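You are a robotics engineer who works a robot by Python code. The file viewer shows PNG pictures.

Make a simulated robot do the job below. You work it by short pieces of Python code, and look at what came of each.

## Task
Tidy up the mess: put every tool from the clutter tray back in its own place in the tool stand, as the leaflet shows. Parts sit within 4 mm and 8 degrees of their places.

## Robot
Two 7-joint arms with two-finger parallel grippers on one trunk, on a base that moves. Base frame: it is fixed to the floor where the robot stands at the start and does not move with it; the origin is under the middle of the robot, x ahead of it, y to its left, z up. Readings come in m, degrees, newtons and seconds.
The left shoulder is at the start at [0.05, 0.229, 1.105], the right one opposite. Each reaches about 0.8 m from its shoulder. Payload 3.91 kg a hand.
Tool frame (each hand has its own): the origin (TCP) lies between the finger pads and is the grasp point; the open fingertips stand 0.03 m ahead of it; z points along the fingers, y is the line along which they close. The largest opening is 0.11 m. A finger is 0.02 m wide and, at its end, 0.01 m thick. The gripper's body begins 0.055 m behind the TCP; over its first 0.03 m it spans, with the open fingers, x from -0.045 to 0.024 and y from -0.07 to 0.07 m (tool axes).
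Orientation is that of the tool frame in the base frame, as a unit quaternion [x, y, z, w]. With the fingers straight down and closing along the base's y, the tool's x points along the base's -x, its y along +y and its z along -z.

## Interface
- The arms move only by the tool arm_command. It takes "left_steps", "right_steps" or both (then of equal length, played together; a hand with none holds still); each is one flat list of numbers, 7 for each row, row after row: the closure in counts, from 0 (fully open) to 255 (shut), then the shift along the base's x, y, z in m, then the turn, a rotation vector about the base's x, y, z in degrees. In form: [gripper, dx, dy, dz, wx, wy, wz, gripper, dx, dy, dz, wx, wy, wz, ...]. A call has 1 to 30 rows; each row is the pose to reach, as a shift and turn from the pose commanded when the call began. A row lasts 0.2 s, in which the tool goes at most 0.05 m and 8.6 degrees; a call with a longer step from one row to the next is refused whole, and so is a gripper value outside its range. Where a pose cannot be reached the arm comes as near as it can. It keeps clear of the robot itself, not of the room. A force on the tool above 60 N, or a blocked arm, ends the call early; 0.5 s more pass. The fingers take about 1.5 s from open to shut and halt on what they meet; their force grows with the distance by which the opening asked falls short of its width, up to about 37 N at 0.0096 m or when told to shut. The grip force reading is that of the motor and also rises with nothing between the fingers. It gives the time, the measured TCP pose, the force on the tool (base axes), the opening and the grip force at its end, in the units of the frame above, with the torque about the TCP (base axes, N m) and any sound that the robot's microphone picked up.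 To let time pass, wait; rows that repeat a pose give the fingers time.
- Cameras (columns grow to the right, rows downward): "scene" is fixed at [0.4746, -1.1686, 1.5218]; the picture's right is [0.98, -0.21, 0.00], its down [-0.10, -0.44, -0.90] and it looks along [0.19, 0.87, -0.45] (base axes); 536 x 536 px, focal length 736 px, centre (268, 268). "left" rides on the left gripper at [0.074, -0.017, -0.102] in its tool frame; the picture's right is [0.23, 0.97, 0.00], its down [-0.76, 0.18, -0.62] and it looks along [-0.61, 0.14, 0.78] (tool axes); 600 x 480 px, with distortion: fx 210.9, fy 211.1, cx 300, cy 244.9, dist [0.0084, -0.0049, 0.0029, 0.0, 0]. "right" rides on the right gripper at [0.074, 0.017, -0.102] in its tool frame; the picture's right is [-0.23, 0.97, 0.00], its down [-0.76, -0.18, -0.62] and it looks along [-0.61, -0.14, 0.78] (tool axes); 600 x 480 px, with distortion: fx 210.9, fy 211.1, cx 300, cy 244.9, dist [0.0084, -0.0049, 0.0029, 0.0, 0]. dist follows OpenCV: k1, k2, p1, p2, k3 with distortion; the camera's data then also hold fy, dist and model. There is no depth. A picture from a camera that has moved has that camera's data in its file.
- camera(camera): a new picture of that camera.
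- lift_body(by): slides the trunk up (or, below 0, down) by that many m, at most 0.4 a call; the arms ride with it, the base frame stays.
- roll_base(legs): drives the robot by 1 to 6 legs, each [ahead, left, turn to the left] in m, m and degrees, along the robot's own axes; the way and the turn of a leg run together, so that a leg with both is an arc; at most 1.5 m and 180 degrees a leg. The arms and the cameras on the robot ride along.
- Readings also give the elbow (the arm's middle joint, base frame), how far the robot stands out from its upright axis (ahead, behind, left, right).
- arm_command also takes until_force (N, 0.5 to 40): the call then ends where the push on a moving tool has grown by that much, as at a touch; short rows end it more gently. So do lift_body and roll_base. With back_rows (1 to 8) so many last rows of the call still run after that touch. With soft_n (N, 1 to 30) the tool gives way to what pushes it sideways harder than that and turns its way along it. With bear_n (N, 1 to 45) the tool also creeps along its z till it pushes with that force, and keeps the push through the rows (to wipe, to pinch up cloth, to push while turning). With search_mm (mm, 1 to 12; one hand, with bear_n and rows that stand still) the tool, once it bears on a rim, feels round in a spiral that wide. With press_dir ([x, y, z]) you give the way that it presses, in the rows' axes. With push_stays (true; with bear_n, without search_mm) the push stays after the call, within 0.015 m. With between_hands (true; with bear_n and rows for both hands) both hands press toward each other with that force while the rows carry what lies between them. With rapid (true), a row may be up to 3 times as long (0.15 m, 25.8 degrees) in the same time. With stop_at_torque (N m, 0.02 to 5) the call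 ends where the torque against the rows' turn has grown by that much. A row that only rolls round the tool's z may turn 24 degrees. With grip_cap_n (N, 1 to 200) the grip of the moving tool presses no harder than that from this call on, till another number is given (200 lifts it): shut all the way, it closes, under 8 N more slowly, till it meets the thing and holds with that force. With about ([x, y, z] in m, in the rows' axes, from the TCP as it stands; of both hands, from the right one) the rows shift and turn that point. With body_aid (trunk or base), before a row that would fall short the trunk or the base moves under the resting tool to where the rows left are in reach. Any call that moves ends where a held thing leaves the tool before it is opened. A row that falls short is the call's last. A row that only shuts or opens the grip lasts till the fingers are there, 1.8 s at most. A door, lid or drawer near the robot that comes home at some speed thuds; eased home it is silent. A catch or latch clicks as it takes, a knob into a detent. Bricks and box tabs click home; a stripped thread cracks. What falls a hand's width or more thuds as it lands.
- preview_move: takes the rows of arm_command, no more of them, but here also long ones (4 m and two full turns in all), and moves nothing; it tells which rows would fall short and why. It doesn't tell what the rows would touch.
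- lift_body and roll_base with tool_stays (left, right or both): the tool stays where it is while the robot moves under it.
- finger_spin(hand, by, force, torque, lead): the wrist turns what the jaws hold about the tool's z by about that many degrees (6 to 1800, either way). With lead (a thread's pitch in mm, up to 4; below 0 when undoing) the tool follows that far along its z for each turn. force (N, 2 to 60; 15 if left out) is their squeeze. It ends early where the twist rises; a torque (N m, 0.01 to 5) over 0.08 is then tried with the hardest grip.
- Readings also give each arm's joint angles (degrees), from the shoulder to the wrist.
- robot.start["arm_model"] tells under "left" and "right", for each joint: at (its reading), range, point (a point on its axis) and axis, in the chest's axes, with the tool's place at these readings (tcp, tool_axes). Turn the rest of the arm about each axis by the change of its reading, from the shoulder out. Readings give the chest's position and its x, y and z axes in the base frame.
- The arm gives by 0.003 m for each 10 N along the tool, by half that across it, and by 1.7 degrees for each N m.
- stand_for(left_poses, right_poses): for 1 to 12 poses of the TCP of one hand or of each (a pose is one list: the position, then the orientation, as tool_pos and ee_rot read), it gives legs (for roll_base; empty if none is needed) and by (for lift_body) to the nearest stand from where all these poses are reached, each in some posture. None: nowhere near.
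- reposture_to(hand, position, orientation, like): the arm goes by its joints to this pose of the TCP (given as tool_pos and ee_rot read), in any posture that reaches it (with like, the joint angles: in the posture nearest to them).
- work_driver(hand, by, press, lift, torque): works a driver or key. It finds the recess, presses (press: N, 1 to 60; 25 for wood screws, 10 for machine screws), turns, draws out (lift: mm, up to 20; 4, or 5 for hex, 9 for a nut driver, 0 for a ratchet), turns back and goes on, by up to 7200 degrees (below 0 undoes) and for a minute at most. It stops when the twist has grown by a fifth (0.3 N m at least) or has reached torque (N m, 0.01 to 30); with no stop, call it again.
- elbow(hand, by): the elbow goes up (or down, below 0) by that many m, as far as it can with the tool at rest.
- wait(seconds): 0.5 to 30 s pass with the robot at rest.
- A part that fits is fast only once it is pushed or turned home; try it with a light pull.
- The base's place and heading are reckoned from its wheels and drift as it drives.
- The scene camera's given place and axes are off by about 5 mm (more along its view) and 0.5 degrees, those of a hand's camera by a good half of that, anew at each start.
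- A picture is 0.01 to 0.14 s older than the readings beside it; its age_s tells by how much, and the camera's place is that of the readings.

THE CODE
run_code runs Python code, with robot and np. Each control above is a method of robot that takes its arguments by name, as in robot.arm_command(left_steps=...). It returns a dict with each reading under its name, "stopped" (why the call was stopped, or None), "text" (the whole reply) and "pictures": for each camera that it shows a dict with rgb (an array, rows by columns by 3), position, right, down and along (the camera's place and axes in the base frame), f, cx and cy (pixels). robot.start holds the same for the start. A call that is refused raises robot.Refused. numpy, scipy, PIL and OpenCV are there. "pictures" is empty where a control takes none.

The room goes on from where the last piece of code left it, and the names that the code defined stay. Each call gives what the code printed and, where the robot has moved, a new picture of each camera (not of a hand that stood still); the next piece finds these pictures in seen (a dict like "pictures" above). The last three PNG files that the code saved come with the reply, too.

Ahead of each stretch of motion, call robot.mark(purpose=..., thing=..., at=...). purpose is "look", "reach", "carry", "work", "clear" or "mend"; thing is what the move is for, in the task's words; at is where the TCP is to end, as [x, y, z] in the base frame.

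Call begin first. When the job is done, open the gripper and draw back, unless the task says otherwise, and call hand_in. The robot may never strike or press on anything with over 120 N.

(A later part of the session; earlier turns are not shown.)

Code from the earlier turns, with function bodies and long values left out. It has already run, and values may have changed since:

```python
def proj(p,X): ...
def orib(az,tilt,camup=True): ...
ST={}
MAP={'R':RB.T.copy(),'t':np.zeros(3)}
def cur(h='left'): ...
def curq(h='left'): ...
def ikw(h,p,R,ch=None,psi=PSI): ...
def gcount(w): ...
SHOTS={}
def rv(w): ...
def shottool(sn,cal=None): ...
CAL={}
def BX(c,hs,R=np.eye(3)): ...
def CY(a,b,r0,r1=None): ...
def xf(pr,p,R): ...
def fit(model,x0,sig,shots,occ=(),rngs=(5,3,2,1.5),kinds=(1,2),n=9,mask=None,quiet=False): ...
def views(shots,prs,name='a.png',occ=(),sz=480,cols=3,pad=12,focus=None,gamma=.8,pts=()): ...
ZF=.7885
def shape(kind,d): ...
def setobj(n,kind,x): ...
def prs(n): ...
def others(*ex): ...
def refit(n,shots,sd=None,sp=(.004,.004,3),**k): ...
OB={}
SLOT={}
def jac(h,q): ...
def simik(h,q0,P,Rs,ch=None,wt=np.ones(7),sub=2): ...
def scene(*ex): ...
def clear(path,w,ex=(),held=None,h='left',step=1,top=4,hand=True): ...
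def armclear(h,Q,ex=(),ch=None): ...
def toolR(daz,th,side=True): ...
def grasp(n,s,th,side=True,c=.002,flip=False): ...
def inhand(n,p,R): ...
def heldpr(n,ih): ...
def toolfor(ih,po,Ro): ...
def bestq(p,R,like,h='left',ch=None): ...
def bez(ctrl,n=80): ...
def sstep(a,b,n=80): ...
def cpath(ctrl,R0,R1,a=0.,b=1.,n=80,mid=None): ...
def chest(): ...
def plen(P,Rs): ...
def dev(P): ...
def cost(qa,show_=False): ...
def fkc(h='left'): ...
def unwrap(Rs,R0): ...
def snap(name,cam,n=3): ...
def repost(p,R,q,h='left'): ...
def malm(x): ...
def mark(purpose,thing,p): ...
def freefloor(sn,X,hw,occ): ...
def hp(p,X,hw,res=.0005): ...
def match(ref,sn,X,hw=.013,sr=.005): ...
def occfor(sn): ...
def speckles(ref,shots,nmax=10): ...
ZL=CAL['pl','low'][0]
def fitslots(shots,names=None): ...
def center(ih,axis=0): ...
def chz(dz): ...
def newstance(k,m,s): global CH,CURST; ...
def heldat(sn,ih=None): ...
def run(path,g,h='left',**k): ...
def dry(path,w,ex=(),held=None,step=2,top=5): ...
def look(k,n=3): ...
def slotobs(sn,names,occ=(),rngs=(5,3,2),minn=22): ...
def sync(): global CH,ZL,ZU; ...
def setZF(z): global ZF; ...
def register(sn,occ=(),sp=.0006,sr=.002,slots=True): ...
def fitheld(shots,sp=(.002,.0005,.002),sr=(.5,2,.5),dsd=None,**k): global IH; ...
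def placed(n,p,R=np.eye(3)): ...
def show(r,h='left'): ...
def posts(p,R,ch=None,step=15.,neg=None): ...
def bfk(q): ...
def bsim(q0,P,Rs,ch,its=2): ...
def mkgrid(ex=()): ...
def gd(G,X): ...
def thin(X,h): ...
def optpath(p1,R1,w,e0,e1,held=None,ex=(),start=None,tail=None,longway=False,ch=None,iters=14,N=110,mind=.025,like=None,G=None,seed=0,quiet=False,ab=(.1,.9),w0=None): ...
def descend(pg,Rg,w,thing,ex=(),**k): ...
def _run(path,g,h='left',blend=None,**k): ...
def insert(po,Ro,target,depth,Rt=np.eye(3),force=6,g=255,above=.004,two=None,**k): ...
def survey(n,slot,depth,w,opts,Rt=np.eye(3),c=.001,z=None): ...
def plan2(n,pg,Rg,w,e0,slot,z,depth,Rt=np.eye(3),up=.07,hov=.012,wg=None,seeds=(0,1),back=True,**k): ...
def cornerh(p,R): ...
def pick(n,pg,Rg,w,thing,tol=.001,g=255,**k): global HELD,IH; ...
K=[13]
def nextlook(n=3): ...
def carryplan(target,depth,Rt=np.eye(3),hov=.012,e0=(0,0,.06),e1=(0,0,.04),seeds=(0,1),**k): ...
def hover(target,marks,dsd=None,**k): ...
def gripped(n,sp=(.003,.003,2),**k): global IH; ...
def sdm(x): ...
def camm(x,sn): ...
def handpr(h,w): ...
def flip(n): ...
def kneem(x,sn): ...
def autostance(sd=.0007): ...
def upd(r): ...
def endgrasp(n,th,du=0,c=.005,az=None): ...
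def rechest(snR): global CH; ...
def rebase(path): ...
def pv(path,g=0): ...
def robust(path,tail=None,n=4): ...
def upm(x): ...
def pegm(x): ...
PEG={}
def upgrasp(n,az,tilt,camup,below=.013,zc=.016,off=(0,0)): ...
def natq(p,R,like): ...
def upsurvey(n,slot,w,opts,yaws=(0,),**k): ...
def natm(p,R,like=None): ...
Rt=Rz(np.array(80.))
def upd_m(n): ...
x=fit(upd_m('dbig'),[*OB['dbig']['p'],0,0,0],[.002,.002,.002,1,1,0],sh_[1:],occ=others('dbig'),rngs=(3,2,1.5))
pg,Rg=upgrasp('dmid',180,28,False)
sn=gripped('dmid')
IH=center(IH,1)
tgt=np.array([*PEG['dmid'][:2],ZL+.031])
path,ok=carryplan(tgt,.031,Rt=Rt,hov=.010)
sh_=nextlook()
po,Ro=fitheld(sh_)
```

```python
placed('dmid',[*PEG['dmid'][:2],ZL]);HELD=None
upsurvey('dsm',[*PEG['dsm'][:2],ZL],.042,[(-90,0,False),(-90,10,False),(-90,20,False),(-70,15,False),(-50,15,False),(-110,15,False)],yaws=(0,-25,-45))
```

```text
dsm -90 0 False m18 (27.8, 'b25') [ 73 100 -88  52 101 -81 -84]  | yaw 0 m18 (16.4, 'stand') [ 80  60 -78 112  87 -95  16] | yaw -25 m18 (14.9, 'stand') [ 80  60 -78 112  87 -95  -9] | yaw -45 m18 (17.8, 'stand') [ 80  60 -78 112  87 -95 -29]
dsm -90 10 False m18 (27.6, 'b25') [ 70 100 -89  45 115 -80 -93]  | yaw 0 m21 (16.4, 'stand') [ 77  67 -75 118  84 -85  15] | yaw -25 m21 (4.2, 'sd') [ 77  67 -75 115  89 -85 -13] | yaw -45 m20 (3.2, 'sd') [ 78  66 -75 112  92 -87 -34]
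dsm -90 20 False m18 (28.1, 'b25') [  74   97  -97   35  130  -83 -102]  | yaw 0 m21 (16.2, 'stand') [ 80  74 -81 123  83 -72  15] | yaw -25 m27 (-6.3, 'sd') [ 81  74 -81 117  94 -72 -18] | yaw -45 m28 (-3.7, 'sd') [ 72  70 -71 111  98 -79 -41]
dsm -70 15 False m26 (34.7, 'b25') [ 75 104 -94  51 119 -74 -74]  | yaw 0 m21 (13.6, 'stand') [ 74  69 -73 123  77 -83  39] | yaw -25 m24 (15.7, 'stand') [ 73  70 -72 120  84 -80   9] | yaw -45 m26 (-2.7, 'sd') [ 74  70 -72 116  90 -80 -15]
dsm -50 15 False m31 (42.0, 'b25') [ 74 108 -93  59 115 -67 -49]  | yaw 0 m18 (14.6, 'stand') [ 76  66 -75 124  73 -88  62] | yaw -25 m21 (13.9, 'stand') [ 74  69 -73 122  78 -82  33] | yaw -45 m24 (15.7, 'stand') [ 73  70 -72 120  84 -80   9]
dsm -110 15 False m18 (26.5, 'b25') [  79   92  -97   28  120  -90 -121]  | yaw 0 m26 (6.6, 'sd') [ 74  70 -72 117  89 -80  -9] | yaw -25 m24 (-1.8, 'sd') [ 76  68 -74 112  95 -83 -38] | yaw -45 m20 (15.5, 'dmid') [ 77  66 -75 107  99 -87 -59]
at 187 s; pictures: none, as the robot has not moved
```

```python
pg,Rg=upgrasp('dsm',-70,12,False);Rt=Rz(np.array(-8.))
path=plan2('dsm',pg,Rg,.043,[0,0,.06],PEG['dsm'],ZL+.031,.031,Rt=Rt,up=.055,wg=.024)
print(path[0][::10].round(3).tolist())
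```

```text
cost 22.7 rows 18 endq [ 87. 104. -98.  51. 109. -78. -70.] margin [ 77.  39.  49.  30.  55.  19. 102.] mid clear 29 arm 16 ikerr 1.0 zmax 1.05
cost 22.7 rows 18 endq [ 86. 104. -97.  51. 109. -77. -70.] margin [ 78.  39.  50.  30.  55.  19. 102.] mid clear 30 arm 16 ikerr 1.0 zmax 1.05
[(4.1, 'dmid', 3, (3, -22, 23)), (9.9, 'stand', 0, (10, 36, 3)), (13.7, 'red', 0, (24, 60, -68)), (16.0, 'pegs', 3, (10, -22, 30))]
every row is in reach
cost 19.9 rows 18 endq [ 75.  68. -74. 120.  81. -85.  29.] margin [ 76.  40.  50.  24.  55.  12. 102.] mid clear 41 arm 30 ikerr 1.0 zmax 1.07
[[0.604, -0.276, 0.872], [0.621, -0.255, 0.935], [0.661, -0.205, 0.993], [0.703, -0.146, 1.034], [0.734, -0.093, 1.05], [0.756, -0.046, 1.045], [0.776, 0.001, 1.028], [0.799, 0.05, 1.006], [0.823, 0.102, 0.982], [0.847, 0.154, 0.961], [0.868, 0.206, 0.942], [0.883, 0.244, 0.921]]
at 187 s; pictures: scene
```

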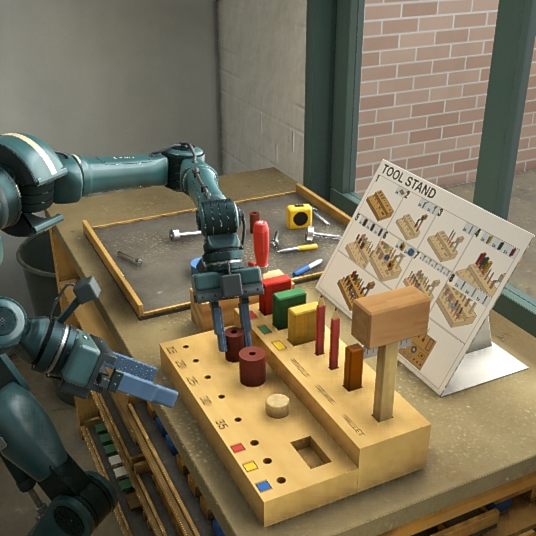

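```python
path=plan2('dsm',pg,Rg,.043,[-.004,0,.09],PEG['dsm'],ZL+.031,.031,Rt=Rt,up=.055,back=False,seeds=(0,))
cl=clear(path,.043,step=2);assert cl[0][0]>3.5
mark('clear','middle sanding drum',path[0][-1])
g=gcount(.043);r=run(path,g,gstart=g)
sh_=nextlook()
refit('dsm',sh_[:1],sd=[0,0,0])
views([sh_[0],sh_[2]],prs('dsm'),sz=500,cols=2)
```

```text
cost 24.2 rows 19 endq [ 86. 104. -98.  51. 109. -78. -70.] margin [ 78.  39.  49.  30.  55.  16. 102.] mid clear 32 arm 16 ikerr 1.0 zmax 1.05
[(4.8, 'dmid', 3, (3, -22, 30)), (9.9, 'stand', 0, (10, 36, 3)), (13.7, 'red', 0, (24, 60, -68)), (16.5, 'pegs', 0, (10, -22, 30))]
every row is in reach
t 191.9  | p [0.887  0.2608 0.8893] F [-0.1 -0.5  0.1] T [-0.01  0.    0.02] open 0.0434 gf 0.1 q [ 83. 106. -84.  53. 102. -85. -67.] elb [0.57 0.29 1.07]
  err mm [-1.8  3.  -1.7] deg [ 0.47 -0.64  0.58] cmd-fk [ 1.8 -3.   1.7] trunk 0.218
fit [0.8887 0.2516 0.     0.0499 0.0118 0.005 ] sd [0.0001 0.0001 0.     0.     0.     0.    ] {'L40': (70, 0.34)}
at 192 s; pictures: scene, left, a.png
```

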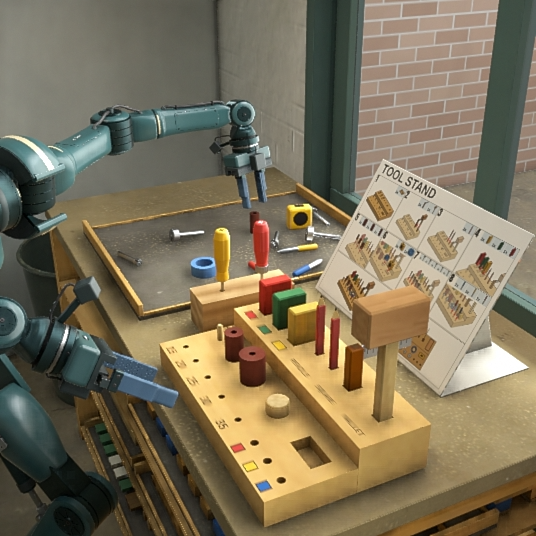

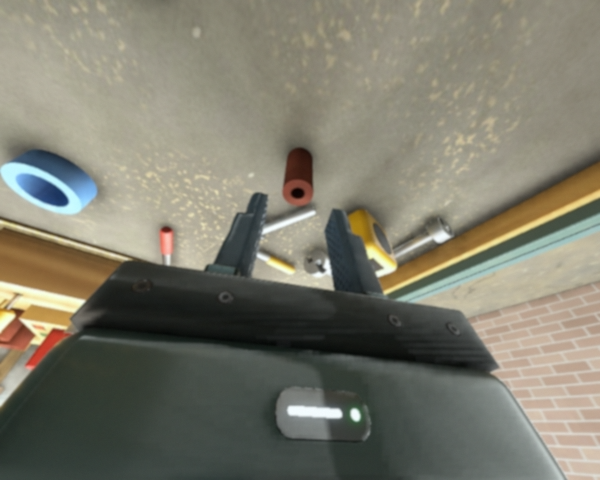

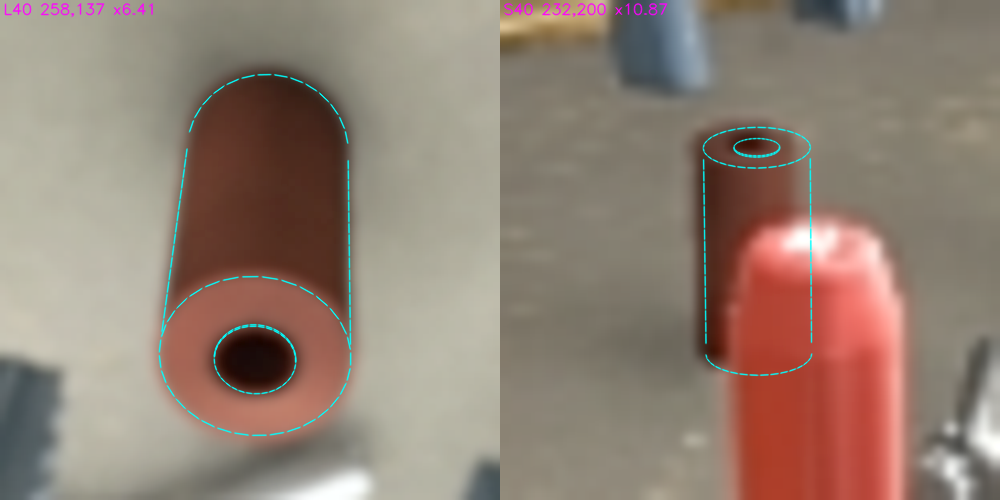

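```python
def relfit(n,shots,sp=(.003,.003,.003),sr=(.3,.3,0),**k):
    o=OB[n];x=fit(upd_m(n),[*o['p'],0,0,0],list(sp)+list(sr),shots,occ=others(n),rngs=(4,3,2,1.5),**k);return x
x=relfit('dsm',sh_[:1]);d=x[:3]-OB['dsm']['p'];print((d*1e3).round(1))
pg,Rg=upgrasp('dsm',-70,12,False);pg=pg+d
OB['dsm']['p']=x[:3].copy()
pick('dsm',pg,Rg,.043,'small sanding drum',tol=.003)
K[0]+=1;sn='L%d'%K[0];snap(sn,'left',4);IH=inhand('dsm',*shottool(sn));IH=(IH[0]*[1,0,1],IH[1])
po,Ro=fitheld([sn],sp=(.002,.0004,.003),sr=(.3,1,.3));print(IH[0])
views([sn],heldat(sn),sz=600,cols=1)
```

```text
fit [ 0.8874  0.2538  0.7911 -0.0165  0.0771  0.    ] sd [0.0002 0.0004 0.0007 0.2245 0.1978 0.    ] {'L40': (70, 0.14)}
[-1.3  2.1  3.6]
[(9.4, 'dsm', 36, (3, -22, 30)), (38.2, 'b25', 76, (-10, 32, 30)), (171.4, 'rim', 76, (10, 36, 3))]

  err mm [ 0.   1.6 -0.3] deg [0.28 0.06 0.57] cmd-fk [ 0.8 -3.1  1.2] trunk 0.218
  corner above floor 24.4 F [ 0.7 -0.3  0. ]
t 193.7  | p [0.8861 0.2599 0.839 ] F [-0.6 -0.2 -0.1] T [-0.    0.03 -0.02] open 0.0216 gf 36.9 q [ 83. 104. -95.  52. 110. -77. -69.] elb [0.58 0.29 1.07]
  corner above floor 24.4
shift [-0.2  0.1 -1.1] turn [-0.  -0.3  0. ] d [49.9 11.8  5. ] | end [0.8882 0.2539 0.7922] axis [-0.003  0.005  1.   ] yaw 0.0
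[0.0056 0.0001 0.0511]
at 194 s; pictures: scene, left, a.png
```

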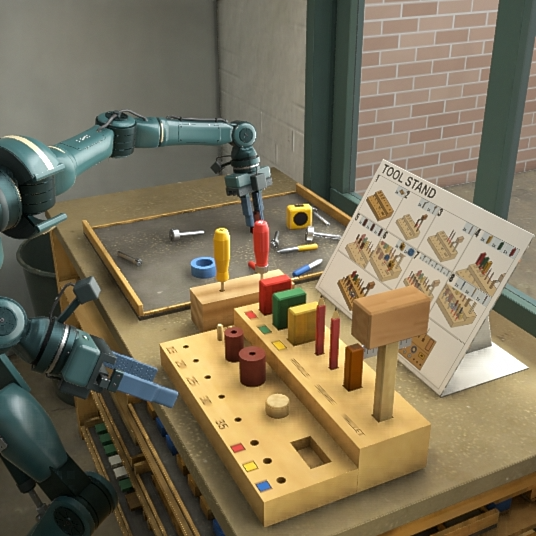

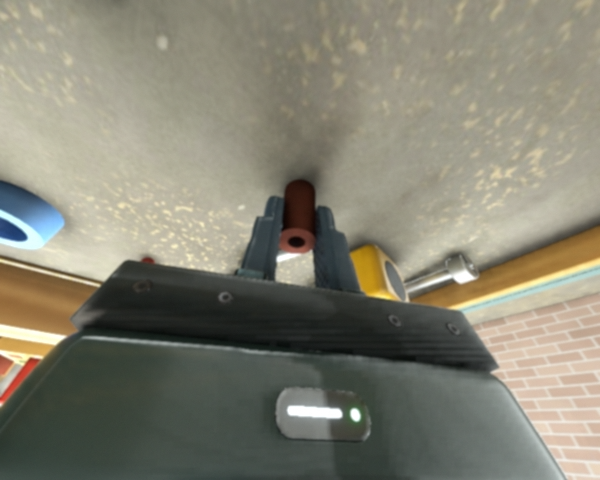

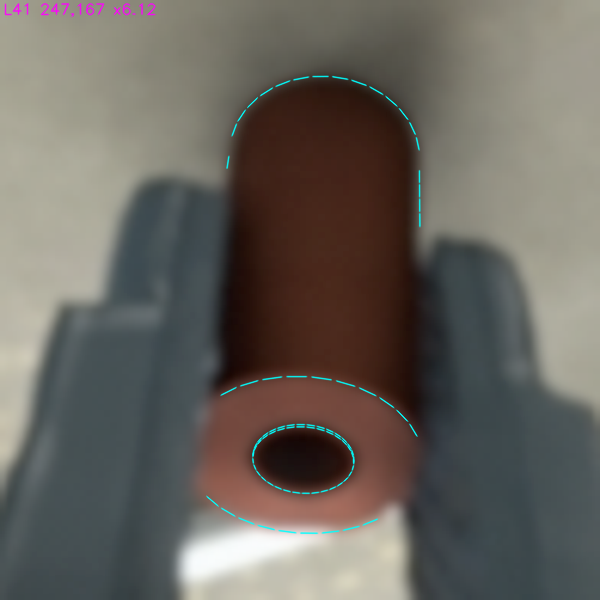

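```python
print(cur()[0],fkc()[0])
tgt=np.array([*PEG['dsm'][:2],ZL+.031])
path,ok=carryplan(tgt,.031,Rt=Rt,hov=.011,e1=(0,0,.05))
print(ok)
if ok:
    mark('carry','small sanding drum',path[0][-1]-[0,0,.042])
    run(path,255)
    po,Ro,sh_=hover(tgt,pegm(PEG['dsm']));print(cur()[0],fkc()[0],shottool(sh_[0])[0])
```

```text
[0.8861 0.2599 0.839 ] [0.8863 0.2585 0.8433]
cost 20.5 rows 18 endq [ 73.  67. -71. 120.  80. -86.  29.] margin [ 80.  35.  52.  24.  54.  13. 103.] mid clear 47 arm 30 ikerr 1.3 zmax 1.07
cost 19.9 rows 18 endq [ 73.  67. -71. 120.  80. -86.  29.] margin [ 81.  36.  52.  24.  54.  14. 103.] mid clear 38 arm 30 ikerr 0.9 zmax 1.07
[(22.3, 'pegs', 117, (-2, -9, 53)), (36.4, 'dmid', 117, (-6, -2, 53)), (37.1, 'sd', 81, (17, -2, 49)), (37.9, 'stand', 117, (2, 11, 52))]
every row is in reach
True
t 197.7  | p [ 0.6008 -0.2109  0.9117] F [-0.1  0.  -0.5] T [-0.   -0.01 -0.04] open 0.0216 gf 36.7 q [ 80.  67. -72. 120.  85. -90.  30.] elb [0.66 0.11 1.05]
  err mm [-0.3  2.3 -5.6] deg [ 0.5  -0.33  0.75] cmd-fk [ 0.3 -2.3  5.6] trunk 0.218
  R42 11 marks, rms 0.03 corr [ 0.1 -0.  -0.3 -0.4  0.2 -0.5]
  L42 1 marks, rms 0.16 corr [-0.4  0.7 -0.2  0.5  0.2 -0.3]
shift [-0.2 -0.1  0.4] turn [ 0.3  0.6 -0.1] d [49.9 11.8  5. ] | end [ 0.6019 -0.215   0.8598] axis [ 0.002 -0.018  1.   ] yaw -7.3
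off [-0.7  3.4  4.9]
[ 0.6008 -0.2109  0.9117] [ 0.6012 -0.2117  0.9115] [ 0.6008 -0.2109  0.9113]
at 198 s; pictures: scene, left, a.png
```

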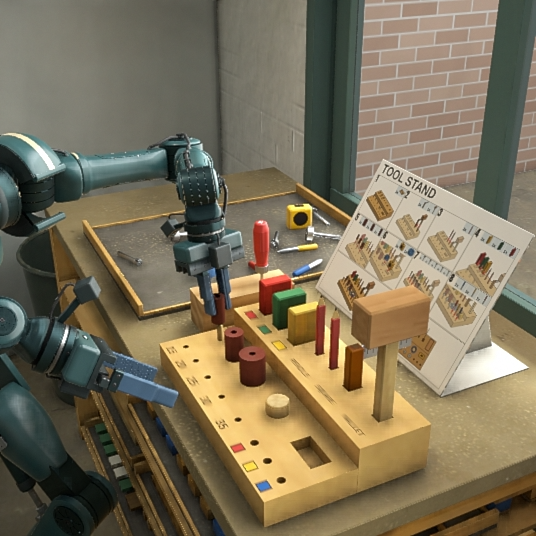

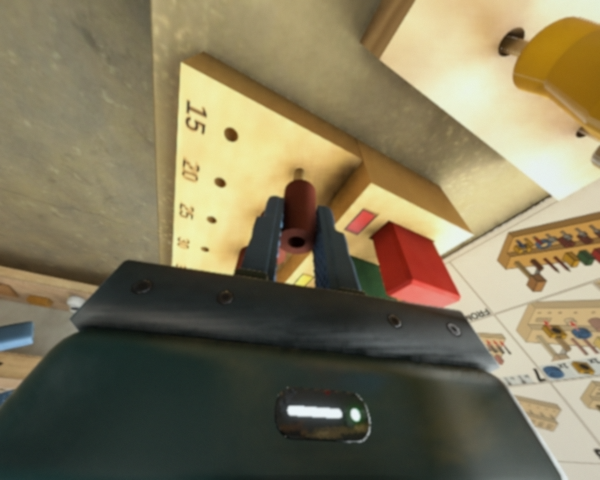

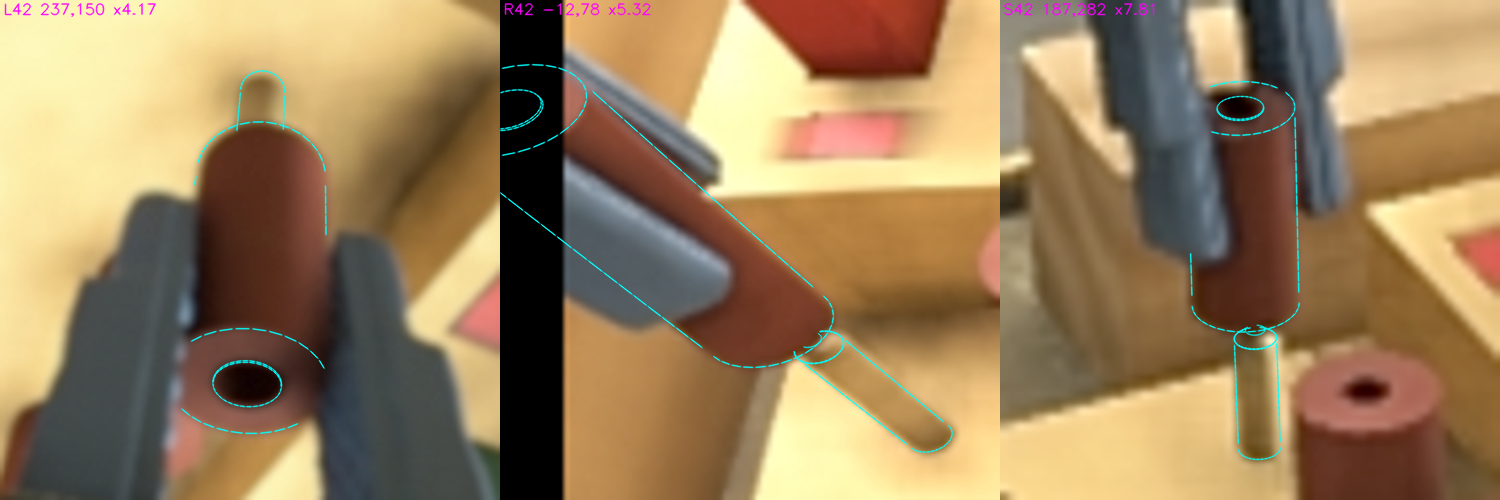

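```python
e=insert(po,Ro,tgt,.0315,Rt=Rt,force=9,two=True,above=.002)
print((MAP['R']@ST['left_force']).round(1))
sh_=nextlook();register(sh_[1],heldat(sh_[0]));po,Ro=fitheld(sh_);print(((po-[*tgt[:2],ZL])*1e3).round(1))
views(sh_,heldat(sh_[0]),sz=500)
print([k for k in SHOTS[sh_[0]] if k!='rgb'])
```

```text
err mm [-1.1 -0.8  0.9] deg [-0.15 -0.    0.21] cmd-fk [ 1.4 -1.5  4.6] trunk 0.218
  at rim [-1.1 -0.9  4. ]
t 200.6  | p [ 0.6019 -0.2136  0.8761] F [-0.1  0.6  3.1] T [0.03 0.03 0.04] open 0.0216 gf 37.3 q [ 78.  68. -77. 120.  81. -84.  30.] elb [0.66 0.12 1.04]
  err mm [-0.7 -0.3  1. ] deg [-0.01  0.05 -0.2 ] cmd-fk [ 2.  -1.1  3.6] trunk 0.218
  end rel. to rim [ -0.7  -0.3 -30.5]
[-0.1  0.6  3.1]
  R43 11 marks, rms 0.03 corr [-0.2 -0.3 -0.9 -1.4  1.3 -0.7]
shift [ 0.4  0.1 -0.7] turn [-0.3 -0.5  0.1] d [49.9 11.8  5. ] | end [ 0.6025 -0.2193  0.8252] axis [-0.006  0.009  1.   ] yaw -8.2
[-0.1 -0.8  1.3]
['position', 'right', 'down', 'along', 'f', 'cx', 'cy', 'fy', 'dist', 'model', 'age_s', 'sd', 'cam', 'odo', 'tp', 'tq', 'q', 'chest', 'open', 'MAP', 'stance', 'dz']
-- shottool
-- cur
-- shotcam
-- fkw
-- upd
at 201 s; pictures: scene, left, a.png
```

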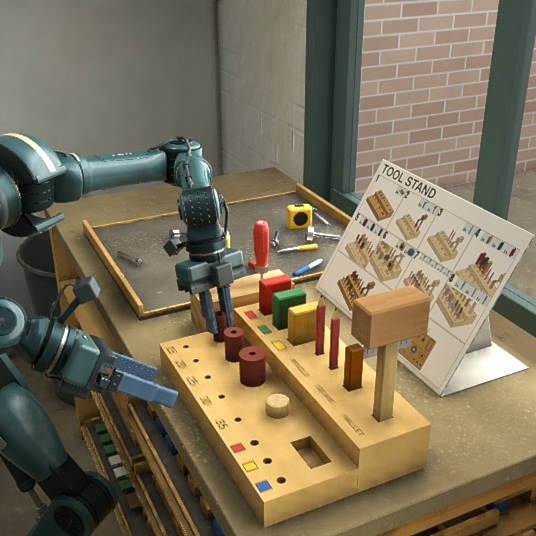

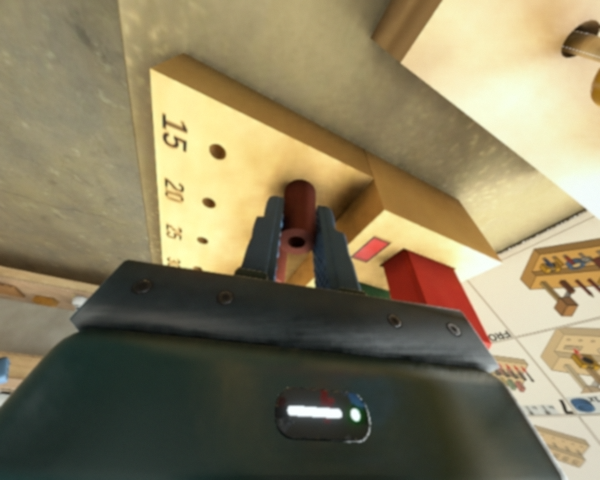

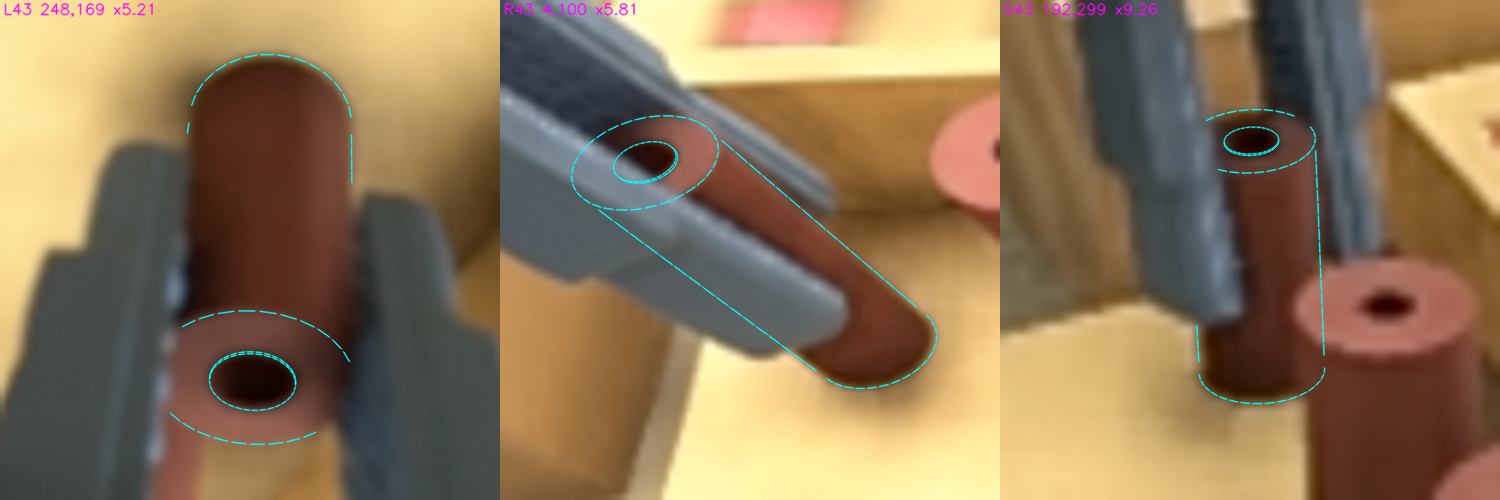

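```python
placed('dsm',[*PEG['dsm'][:2],ZL]);HELD=None
for sn,p in SHOTS.items():
    if p['cam']=='left' and 'q' in p and sn[1:].isdigit():
        c=dict(CAL);c.pop(('sh',sn),None)
        try:
            tp0=shottool(sn,c)[0];tp1=shottool(sn)[0];M=p['MAP'];rd=M['R']@np.array(p['tp'])+M['t'] if 't' in M else None
            print(sn,tp0.round(3),'read-fk',((rd-tp0)*1e3).round(1),'reg-fk',((tp1-tp0)*1e3).round(1) if ('sh',sn) in CAL else '',np.round(p['q']).astype(int))
        except Exception as e: print(sn,e,M.keys());break
```

```text
L0 [0.384 0.162 1.022] read-fk [ 0.4 -0.7  1.5] reg-fk [ 0.  -0.1 -0. ] [  83   62  -58  127  -76  112 -112]
L1 [0.52  0.142 1.022] read-fk [ 1.8 -2.1  2.4] reg-fk [ 0.2 -0.  -0. ] [  83   62  -58  127  -76  112 -112]
L3 [ 0.533 -0.159  1.022] read-fk [-2.1  0.7  1.5] reg-fk [-0.2  0.2 -0. ] [  83   62  -58  128  -77  112 -113]
L4 [0.921 0.2   1.126] read-fk [-0.2 -0.2 -1.8] reg-fk  [ 114  128 -101   86   28   21 -140]
L5 [0.856 0.335 0.929] read-fk [0.3 1.4 0.7] reg-fk [-0.   0.4  0.2] [ 33 105 -62  59  84 -89 -63]
L6 [0.854 0.332 0.822] read-fk [ 0.5  2.5 -0.7] reg-fk [ 0.2 -0.2 -0.1] [ 30  95 -72  54  87 -77 -57]
L7 [0.855 0.332 0.952] read-fk [-0.1  1.   1.8] reg-fk [-0.1 -0.3 -0. ] [ 31  95 -72  54  87 -77 -57]
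L8 [ 0.712 -0.455  0.952] read-fk [-1.3  0.7  2.1] reg-fk [-0.1  0.   0.2] [ 50  34 -47  64  77 -38 -29]
L9 [0.654 0.363 0.908] read-fk [ 0.2  1.8 -1.6] reg-fk [ 0.1  0.2 -0.1] [  18  121 -118  101   65   21 -116]
L10 [0.66  0.36  0.827] read-fk [-0.5  1.4  0.3] reg-fk  [  35  109 -131   92   78   17 -128]
L11 [ 0.707 -0.538  1.021] read-fk [-0.5  1.1  1. ] reg-fk  [ 58  23 -47  49  94 -28 -48]
L12 [0.637 0.094 0.888] read-fk [-0.5 -0.2  2.5] reg-fk  [ 31  93 -73 122  65 -84  -4]
L13 [0.636 0.095 0.819] read-fk [-1.   1.   2.7] reg-fk  [ 26  84 -76 112  59 -78  -2]
L14 [ 0.711 -0.396  0.992] read-fk [0.2 0.6 3.3] reg-fk [0.4 0.  0.1] [ 50  51 -57  82  84 -29 -21]
L15 [0.692 0.029 0.887] read-fk [-0.5  0.6  1.3] reg-fk  [ 31  88 -65  87 116 -75  46]
L16 [0.691 0.029 0.818] read-fk [-0.5  0.3  3.7] reg-fk  [ 31  80 -71  78 116 -70  42]
L17 [ 0.71  -0.349  0.988] read-fk [-2.   0.7  1.5] reg-fk [ 0.2  0.2 -0. ] [ 54  62 -69  90  94 -21 -24]
L18 [0.778 0.125 0.892] read-fk [-0.1  0.5  1.6] reg-fk  [ 42  87 -80  99  51 -89 -34]
L19 [0.776 0.123 0.822] read-fk [0.2 1.3 1. ] reg-fk  [ 42  78 -89  89  48 -82 -29]
L20 [ 0.711 -0.305  0.964] read-fk [-0.7  1.2 -1. ] reg-fk [ 0.   1.  -2.1] [ 52  64 -65  93  84 -38 -14]
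L21 [1.006 0.363 0.885] read-fk [-0.3  1.3  1.7] reg-fk  [ 20 103 -91  44  58  23 -93]
L23 [0.798 0.374 0.816] read-fk [-1.   1.1  0.2] reg-fk  [  32  117 -128   83   94   56 -145]
L24 [0.805 0.319 0.879] read-fk [0.7 1.8 0.2] reg-fk  [ 26 116 -73 100  54 -82 -44]
L25 [0.803 0.319 0.816] read-fk [-0.1  1.3  0. ] reg-fk  [ 24 109 -77  97  50 -79 -37]
L26 [ 0.711 -0.257  0.972] read-fk [0.4 1.7 2. ] reg-fk [-0.2  0.1 -0.7] [ 63  62 -39  98  83 -90  -6]
L27 [0.974 0.058 0.878] read-fk [-1.3  1.9  0.2] reg-fk  [  49  100  -71   86   43  -28 -111]
L28 [0.972 0.059 0.821] read-fk [0.3 0.4 1.2] reg-fk  [ 48  96 -78  83  28 -25 -94]
L29 [ 0.71  -0.199  0.965] read-fk [-0.9  1.3 -0.9] reg-fk [ 0.2  0.9 -1.8] [ 61  82 -48 108  96 -70 -10]
L30 [ 0.71  -0.198  0.917] read-fk [-1.2  1.8  0.1] reg-fk  [ 55  84 -50 109  95 -61 -12]
L31 [0.713 0.175 0.901] read-fk [ 0.   0.4 -0.6] reg-fk  [ 69 132 -80 110 110 -75 -59]
L32 [0.712 0.171 0.839] read-fk [-0.1  0.7 -0.6] reg-fk  [ 71 129 -91 110 106 -65 -59]
L33 [ 0.604 -0.353  0.915] read-fk [-0.2  0.8  1.2] reg-fk [ 0.2  0.4 -0.1] [ 90  42 -83  90  88 -88  13]
L34 [ 0.602 -0.354  0.904] read-fk [-1.8  1.3 -0.3] reg-fk  [ 88  42 -83  90  87 -86  13]
L35 [ 0.603 -0.355  0.876] read-fk [-0.7  0.4  0.4] reg-fk  [ 83  42 -81  90  83 -85  13]
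L36 [0.571 0.151 0.892] read-fk [-0.2  0.1 -1.3] reg-fk  [  74  132  -85  125  115  -98 -131]
L37 [0.573 0.149 0.837] read-fk [0.3 1.1 0.2] reg-fk  [  74  129  -96  124  109  -88 -133]
L38 [ 0.601 -0.274  0.909] read-fk [ 0.4  0.8 -0. ] reg-fk [-0.2  0.6 -1.3] [ 80  66 -75 115  86 -70   4]
L39 [ 0.604 -0.276  0.872] read-fk [-0.8  0.7  1.7] reg-fk  [ 75  66 -77 114  83 -64   2]
L40 [0.886 0.26  0.893] read-fk [ 1.2  0.7 -4.1] reg-fk  [ 83 106 -84  53 102 -85 -67]
L41 [0.886 0.258 0.843] read-fk [-0.3  1.5 -4.3] reg-fk  [ 83 104 -95  52 110 -77 -69]
L42 [ 0.601 -0.212  0.911] read-fk [-0.5  0.8  0.2] reg-fk [-0.4  0.7 -0.2] [ 80  67 -72 120  85 -90  30]
L43 [ 0.601 -0.214  0.876] read-fk [0.7 0.9 0.1] reg-fk  [ 78  68 -77 120  81 -84  30]
at 201 s; pictures: none, as the robot has not moved
```

```python
print(OB['tape']['x'],SLOT['tape'])
good=[]
for sn,p in SHOTS.items():
    try:
        uv=proj(p,OB['tape']['p'][None]+[0,0,.03])[0];d=np.linalg.norm(p['position']-OB['tape']['p']);fw=(OB['tape']['p']-p['position'])@p['along']
        if fw>0 and 20<uv[0]<580 and 20<uv[1]<330 and (d<.42 or sn=='S43'): good.append((round(d,2),sn))
    except Exception as e: pass
good.sort();print(good)
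views([s for _,s in good[:8]]+['S43'],[BX(OB['tape']['p']+[0,0,.03],[.001,.001,.001])],focus=[BX(OB['tape']['p']+[0,0,.03],[.04,.03,.04])],sz=400,cols=3)
```

```text
[ 0.9966  0.2316 86.6411  0.0531  0.0569  0.0254] [ 0.6038 -0.5465  0.0326  0.0607]
[(np.float64(0.24), 'L41'), (np.float64(0.26), 'L21'), (np.float64(0.26), 'L27'), (np.float64(0.27), 'L40'), (np.float64(0.31), 'L19'), (np.float64(0.33), 'L23'), (np.float64(0.35), 'L18'), (np.float64(1.83), 'S43')]
at 201 s; pictures: a.png
```

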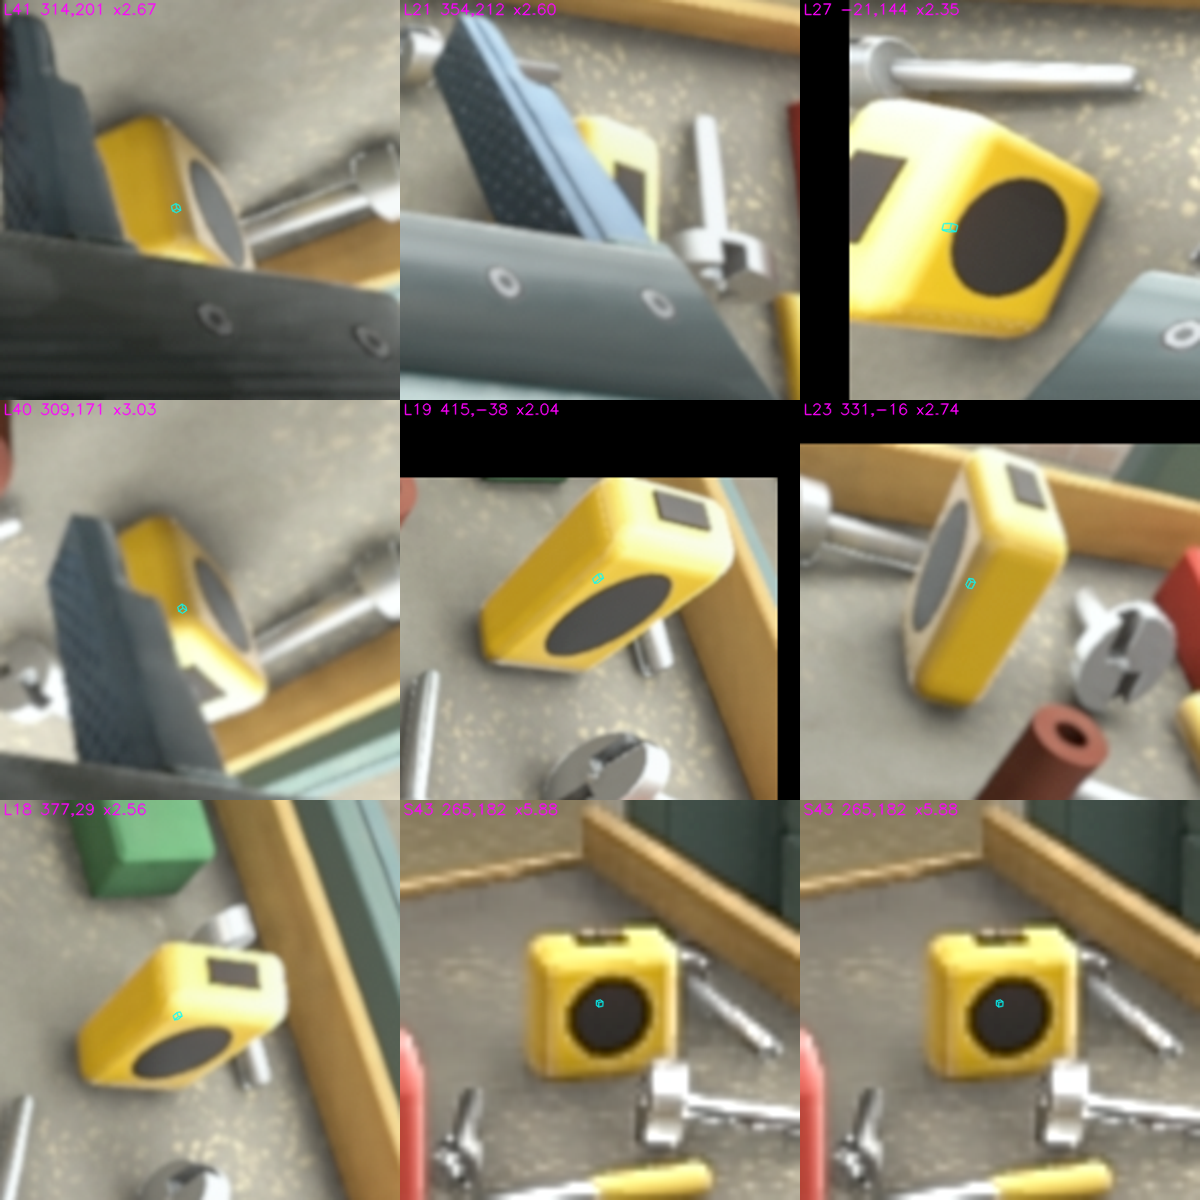

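```python
setobj('tape','tape',[.9966,.2316,86.6,.056,.057,.029])
ST_=np.array([*SLOT['tape'][:2],ZL-.02])
def tapeg(t,cu,below=.014,zc=.018,du=0):
    o=OB['tape'];az=o['x'][2]-90;R=orib(az,t,cu);g=o['p']+[0,0,o['d'][0]-below]+du*R[:,2]*[1,1,0]/np.linalg.norm(R[:2,2]);return g-R@[0,0,zc],R
for t in (15,25,35,45):
  for cu in (False,True):
    p,R=tapeg(t,cu);q,m,E=ikw('left',p,R);qn,mn=natq(p,R,curq());m2=natq(p+[0,0,.06],R,curq())[1]
    pp,Rp=toolfor(inhand('tape',p,R),ST_,np.eye(3));qq,mm=natq(pp,Rp,curq());mm2=natq(pp+[0,0,.06],Rp,curq())[1]
    print(t,cu,'best',m.max().round() if len(m) else None,'nat',round(mn),round(m2),None if qn is None else qn.round(),[a[:2] for a in clear((p,R),.046,ex=['tape','table'],top=2)],'|',round(mm),round(mm2),None if qq is None else qq.round(),[a[:2] for a in clear((pp,Rp),.04,ex=['tape'],top=3)])
```

```text
15 False best None nat -1 -1 None [(30.7, 'b35'), (90.9, 'rim')] | -1 -1 None [(7.7, 'stand'), (18.7, 'mallet'), (38.7, 'square')]
15 True best None nat -1 -1 None [(30.7, 'b35'), (90.9, 'rim')] | -1 -1 None [(7.7, 'stand'), (18.1, 'mallet'), (39.4, 'square')]
25 False best 42.0 nat 42 43 [ 77.  94. -92.  44. 101. -55.   2.] [(30.4, 'b35'), (65.7, 'b25')] | 35 35 [ 82.  12. -76.  44.  78. -68.  -4.] [(6.8, 'stand'), (32.9, 'mallet'), (36.7, 'square')]
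25 True best 42.0 nat 5 4 [-26. 106. -34.  44. 155. -41. 167.] [(30.4, 'b35'), (65.7, 'b25')] | -1 -1 None [(6.8, 'stand'), (27.6, 'mallet'), (36.7, 'square')]
35 False best 49.0 nat 46 44 [ 77. 101. -96.  58.  96. -41.  11.] [(30.5, 'b35'), (61.5, 'b25')] | 43 43 [ 80.  20. -80.  58.  77. -56.   3.] [(6.3, 'stand'), (27.1, 'dbig'), (36.7, 'square')]
35 True best 49.0 nat 3 3 [  77.  101.  -96.   58.   96.  -41. -169.] [(30.5, 'b35'), (61.5, 'b25')] | 3 3 [ 107.   10. -141.   58.  142.  -29.  169.] [(6.3, 'stand'), (27.6, 'mallet'), (36.7, 'square')]
45 False best 52.0 nat 42 38 [ 69. 105. -96.  67.  89. -24.  23.] [(30.9, 'b35'), (57.2, 'b25')] | 49 49 [ 77.  26. -80.  67.  72. -44.   7.] [(6.3, 'stand'), (7.7, 'dbig'), (27.2, 'pegs')]
45 True best 49.0 nat 15 12 [  69.  105.  -96.   67.   89.  -24. -157.] [(30.9, 'b35'), (56.5, 'b25')] | 2 2 [  86.   26.  -98.   67.   83.  -36. -170.] [(6.3, 'stand'), (24.5, 'pegs'), (32.4, 'mallet')]
at 201 s; pictures: none, as the robot has not moved
```

```python
pg,Rg=tapeg(32,False)
path=plan2('tape',pg,Rg,.046,[-.003,0,.08],SLOT['tape'],ZL,.02,up=.055,wg=.03)
print(path[0][::10].round(3).tolist());print(clear(path,.036,step=2))
```

```text
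cost 23.9 rows 19 endq [  86.   99. -101.   54.   95.  -47.    8.] margin [ 74.  39.  46.  24.  68.  14. 142.] mid clear 41 arm 30 ikerr 1.1 zmax 1.06
cost 23.8 rows 18 endq [  86.   99. -101.   54.   95.  -47.    8.] margin [ 74.  38.  46.  24.  67.  13. 142.] mid clear 40 arm 30 ikerr 1.1 zmax 1.05
[(10.6, 'dsm', 0, (-4, 23, 3)), (11.0, 'stand', 0, (-10, 33, 30)), (17.9, 'pegs', 0, (3, 23, 30)), (28.5, 'red', 0, (-22, 60, -55))]
every row is in reach
cost 29.1 rows 24 endq [ 81.  18. -80.  54.  79. -59.   1.] margin [ 72.  41.  46.  43.  69.  31. 145.] mid clear 25 arm 25 ikerr 1.3 zmax 1.06
[[0.601, -0.214, 0.876], [0.609, -0.201, 0.951], [0.634, -0.169, 1.009], [0.67, -0.127, 1.044], [0.71, -0.083, 1.054], [0.753, -0.039, 1.044], [0.796, 0.006, 1.025], [0.836, 0.052, 1.004], [0.875, 0.098, 0.984], [0.914, 0.145, 0.965], [0.95, 0.189, 0.948], [0.978, 0.221, 0.926]]
[(5.6, 'dsm', 0, (-4, 18, 3)), (12.9, 'pegs', 0, (3, 18, 30)), (15.9, 'stand', 0, (-10, 28, 30)), (28.5, 'red', 0, (-22, 60, -55))]
at 201 s; pictures: scene
```

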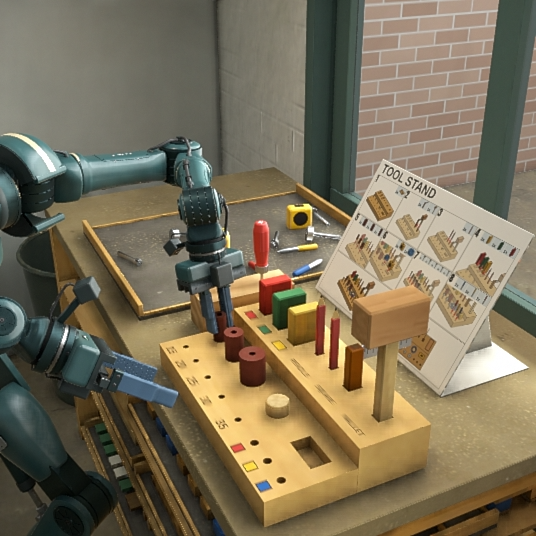

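```python
mark('clear','small sanding drum',path[0][-1])
r=run(path,(gcount(.038),gcount(.047),.15,.6),gstart=gcount(.038))
sh_=nextlook();print('read-fk',((cur()[0]-fkc()[0])*1e3).round(1))
views([sh_[0],sh_[2]],prs('tape'),sz=700,cols=2)
```

```text
t 205.1  | p [0.9854 0.2329 0.8984] F [-0.6  0.6  0.2] T [-0.   -0.02  0.02] open 0.0469 gf 0.0 q [ 84. 101. -87.  57.  87. -56.  10.] elb [0.59 0.28 1.07]
  err mm [-1.7  0.9 -0.1] deg [ 0.55 -0.19  0.68] cmd-fk [ 1.7 -0.9  0.1] trunk 0.218
read-fk [ 0.  -0.1 -1.3]
at 205 s; pictures: scene, left, a.png
```

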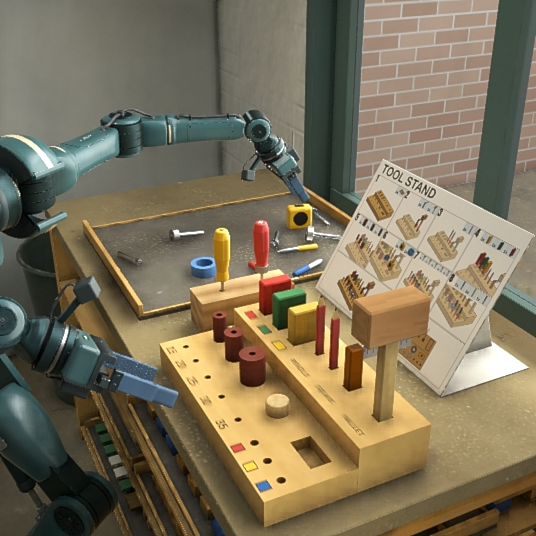

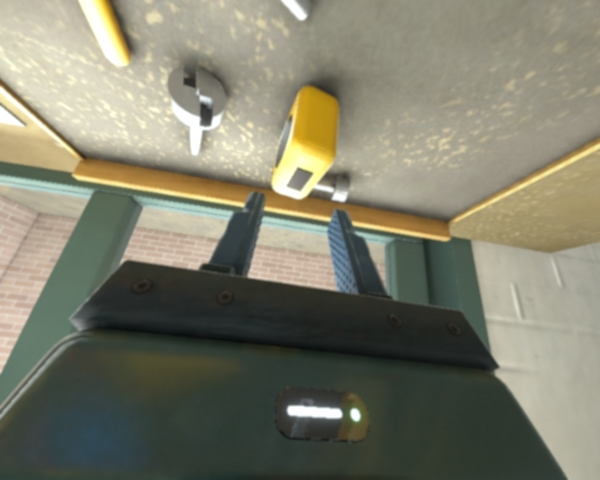

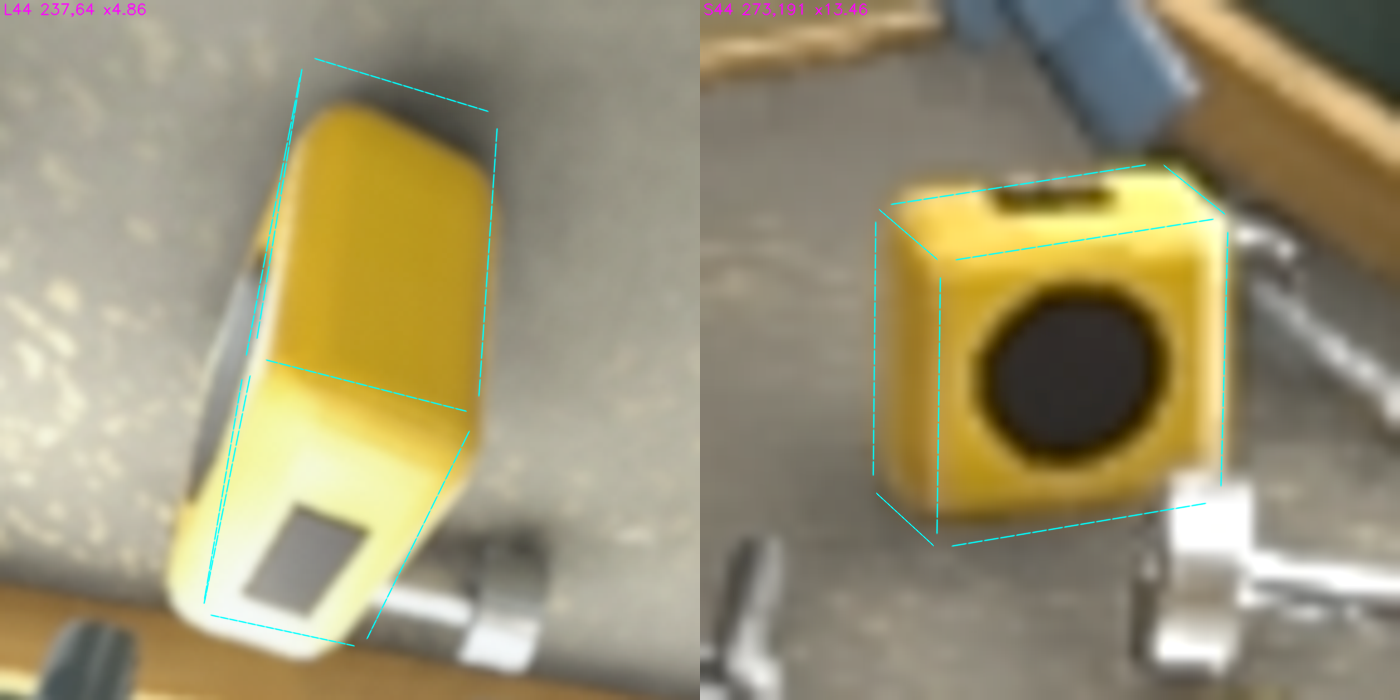

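```python
def onz(p,uv,z):
    from scipy.optimize import least_squares
    return np.append(least_squares(lambda x: proj(p,np.array([x[0],x[1],z]))-uv,p['position'][:2]+p['along'][:2]*(z-p['position'][2])/p['along'][2]).x,z)
C4=np.array([onz(SHOTS['L44'],np.array(uv)/4.86+[237,64],ZF+.057) for uv in [(297,505),(370,528),(312,617),(244,592)]]);print(C4.round(4))
ax=(C4[2]+C4[3]-C4[0]-C4[1]);az0=np.degrees(np.arctan2(ax[1],ax[0]))+90;print(az0,np.linalg.norm(ax)/2,np.linalg.norm(C4[1]-C4[0]))
def tapef(d):
    H,t,bw,bl,zc,rd=d
    return [BX([0,0,H-.0002],[bw/2,bl/2,.0002]),CY([t/2-.0003,0,zc],[t/2,0,zc],rd),CY([-t/2+.0003,0,zc],[-t/2,0,zc],rd)]
def tapefm(x): return xf(tapef(x[4:]),x[:3],Rz(np.array(x[3])))
x0=np.array([*C4.mean(0)[:2],ZF,az0,.057,.03,.012,.02,.028,.017])
def core(x): return xf([BX([0,0,.028],[x[5]/2-.001,.024,.027])],x[:3],Rz(np.array(x[3])))
SS=['L44','L27','L18','L19','S44','L23']
x=fit(tapefm,x0,[.004,.004,0,5,.003,.003,.002,.003,.003,.003],SS,occ=core(x0),rngs=(5,3,2,1.5))
x=fit(tapefm,x,[.004,.004,0,5,.003,.003,.002,.003,.003,.003],SS,occ=core(x),rngs=(3,2,1.5));XT=x
views(SS,tapefm(x),occ=core(x),sz=400,cols=3,focus=[BX(x[:3]+[0,0,.03],[.035,.03,.035])])
```

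```text
[[0.991  0.2277 0.8445]
 [0.9929 0.2389 0.8445]
 [1.0179 0.2341 0.8445]
 [1.0144 0.222  0.8445]]
77.8191005486338 0.02475791160136797 0.011394161283190216
fit [ 0.9968  0.2295  0.7875 76.3439  0.0589  0.0315  0.0137  0.016   0.0294  0.0186] sd [0.0001 0.0001 0.     0.2294 0.0001 0.0002 0.0002 0.0002 0.0001 0.0001] {'L44': (61, 0.45), 'L27': (44, 0.32), 'L18': (60, 0.54), 'L19': (64, 0.28), 'S44': (57, 0.3), 'L23': (60, 0.58)}
fit [ 0.9968  0.2295  0.7875 76.1179  0.0589  0.0315  0.0136  0.016   0.0296  0.0186] sd [0.0001 0.0001 0.     0.2178 0.0001 0.0002 0.0002 0.0002 0.0001 0.0001] {'L44': (62, 0.47), 'L27': (44, 0.29), 'L18': (60, 0.51), 'L19': (64, 0.34), 'S44': (53, 0.28), 'L23': (78, 0.46)}
at 205 s; pictures: a.png
```

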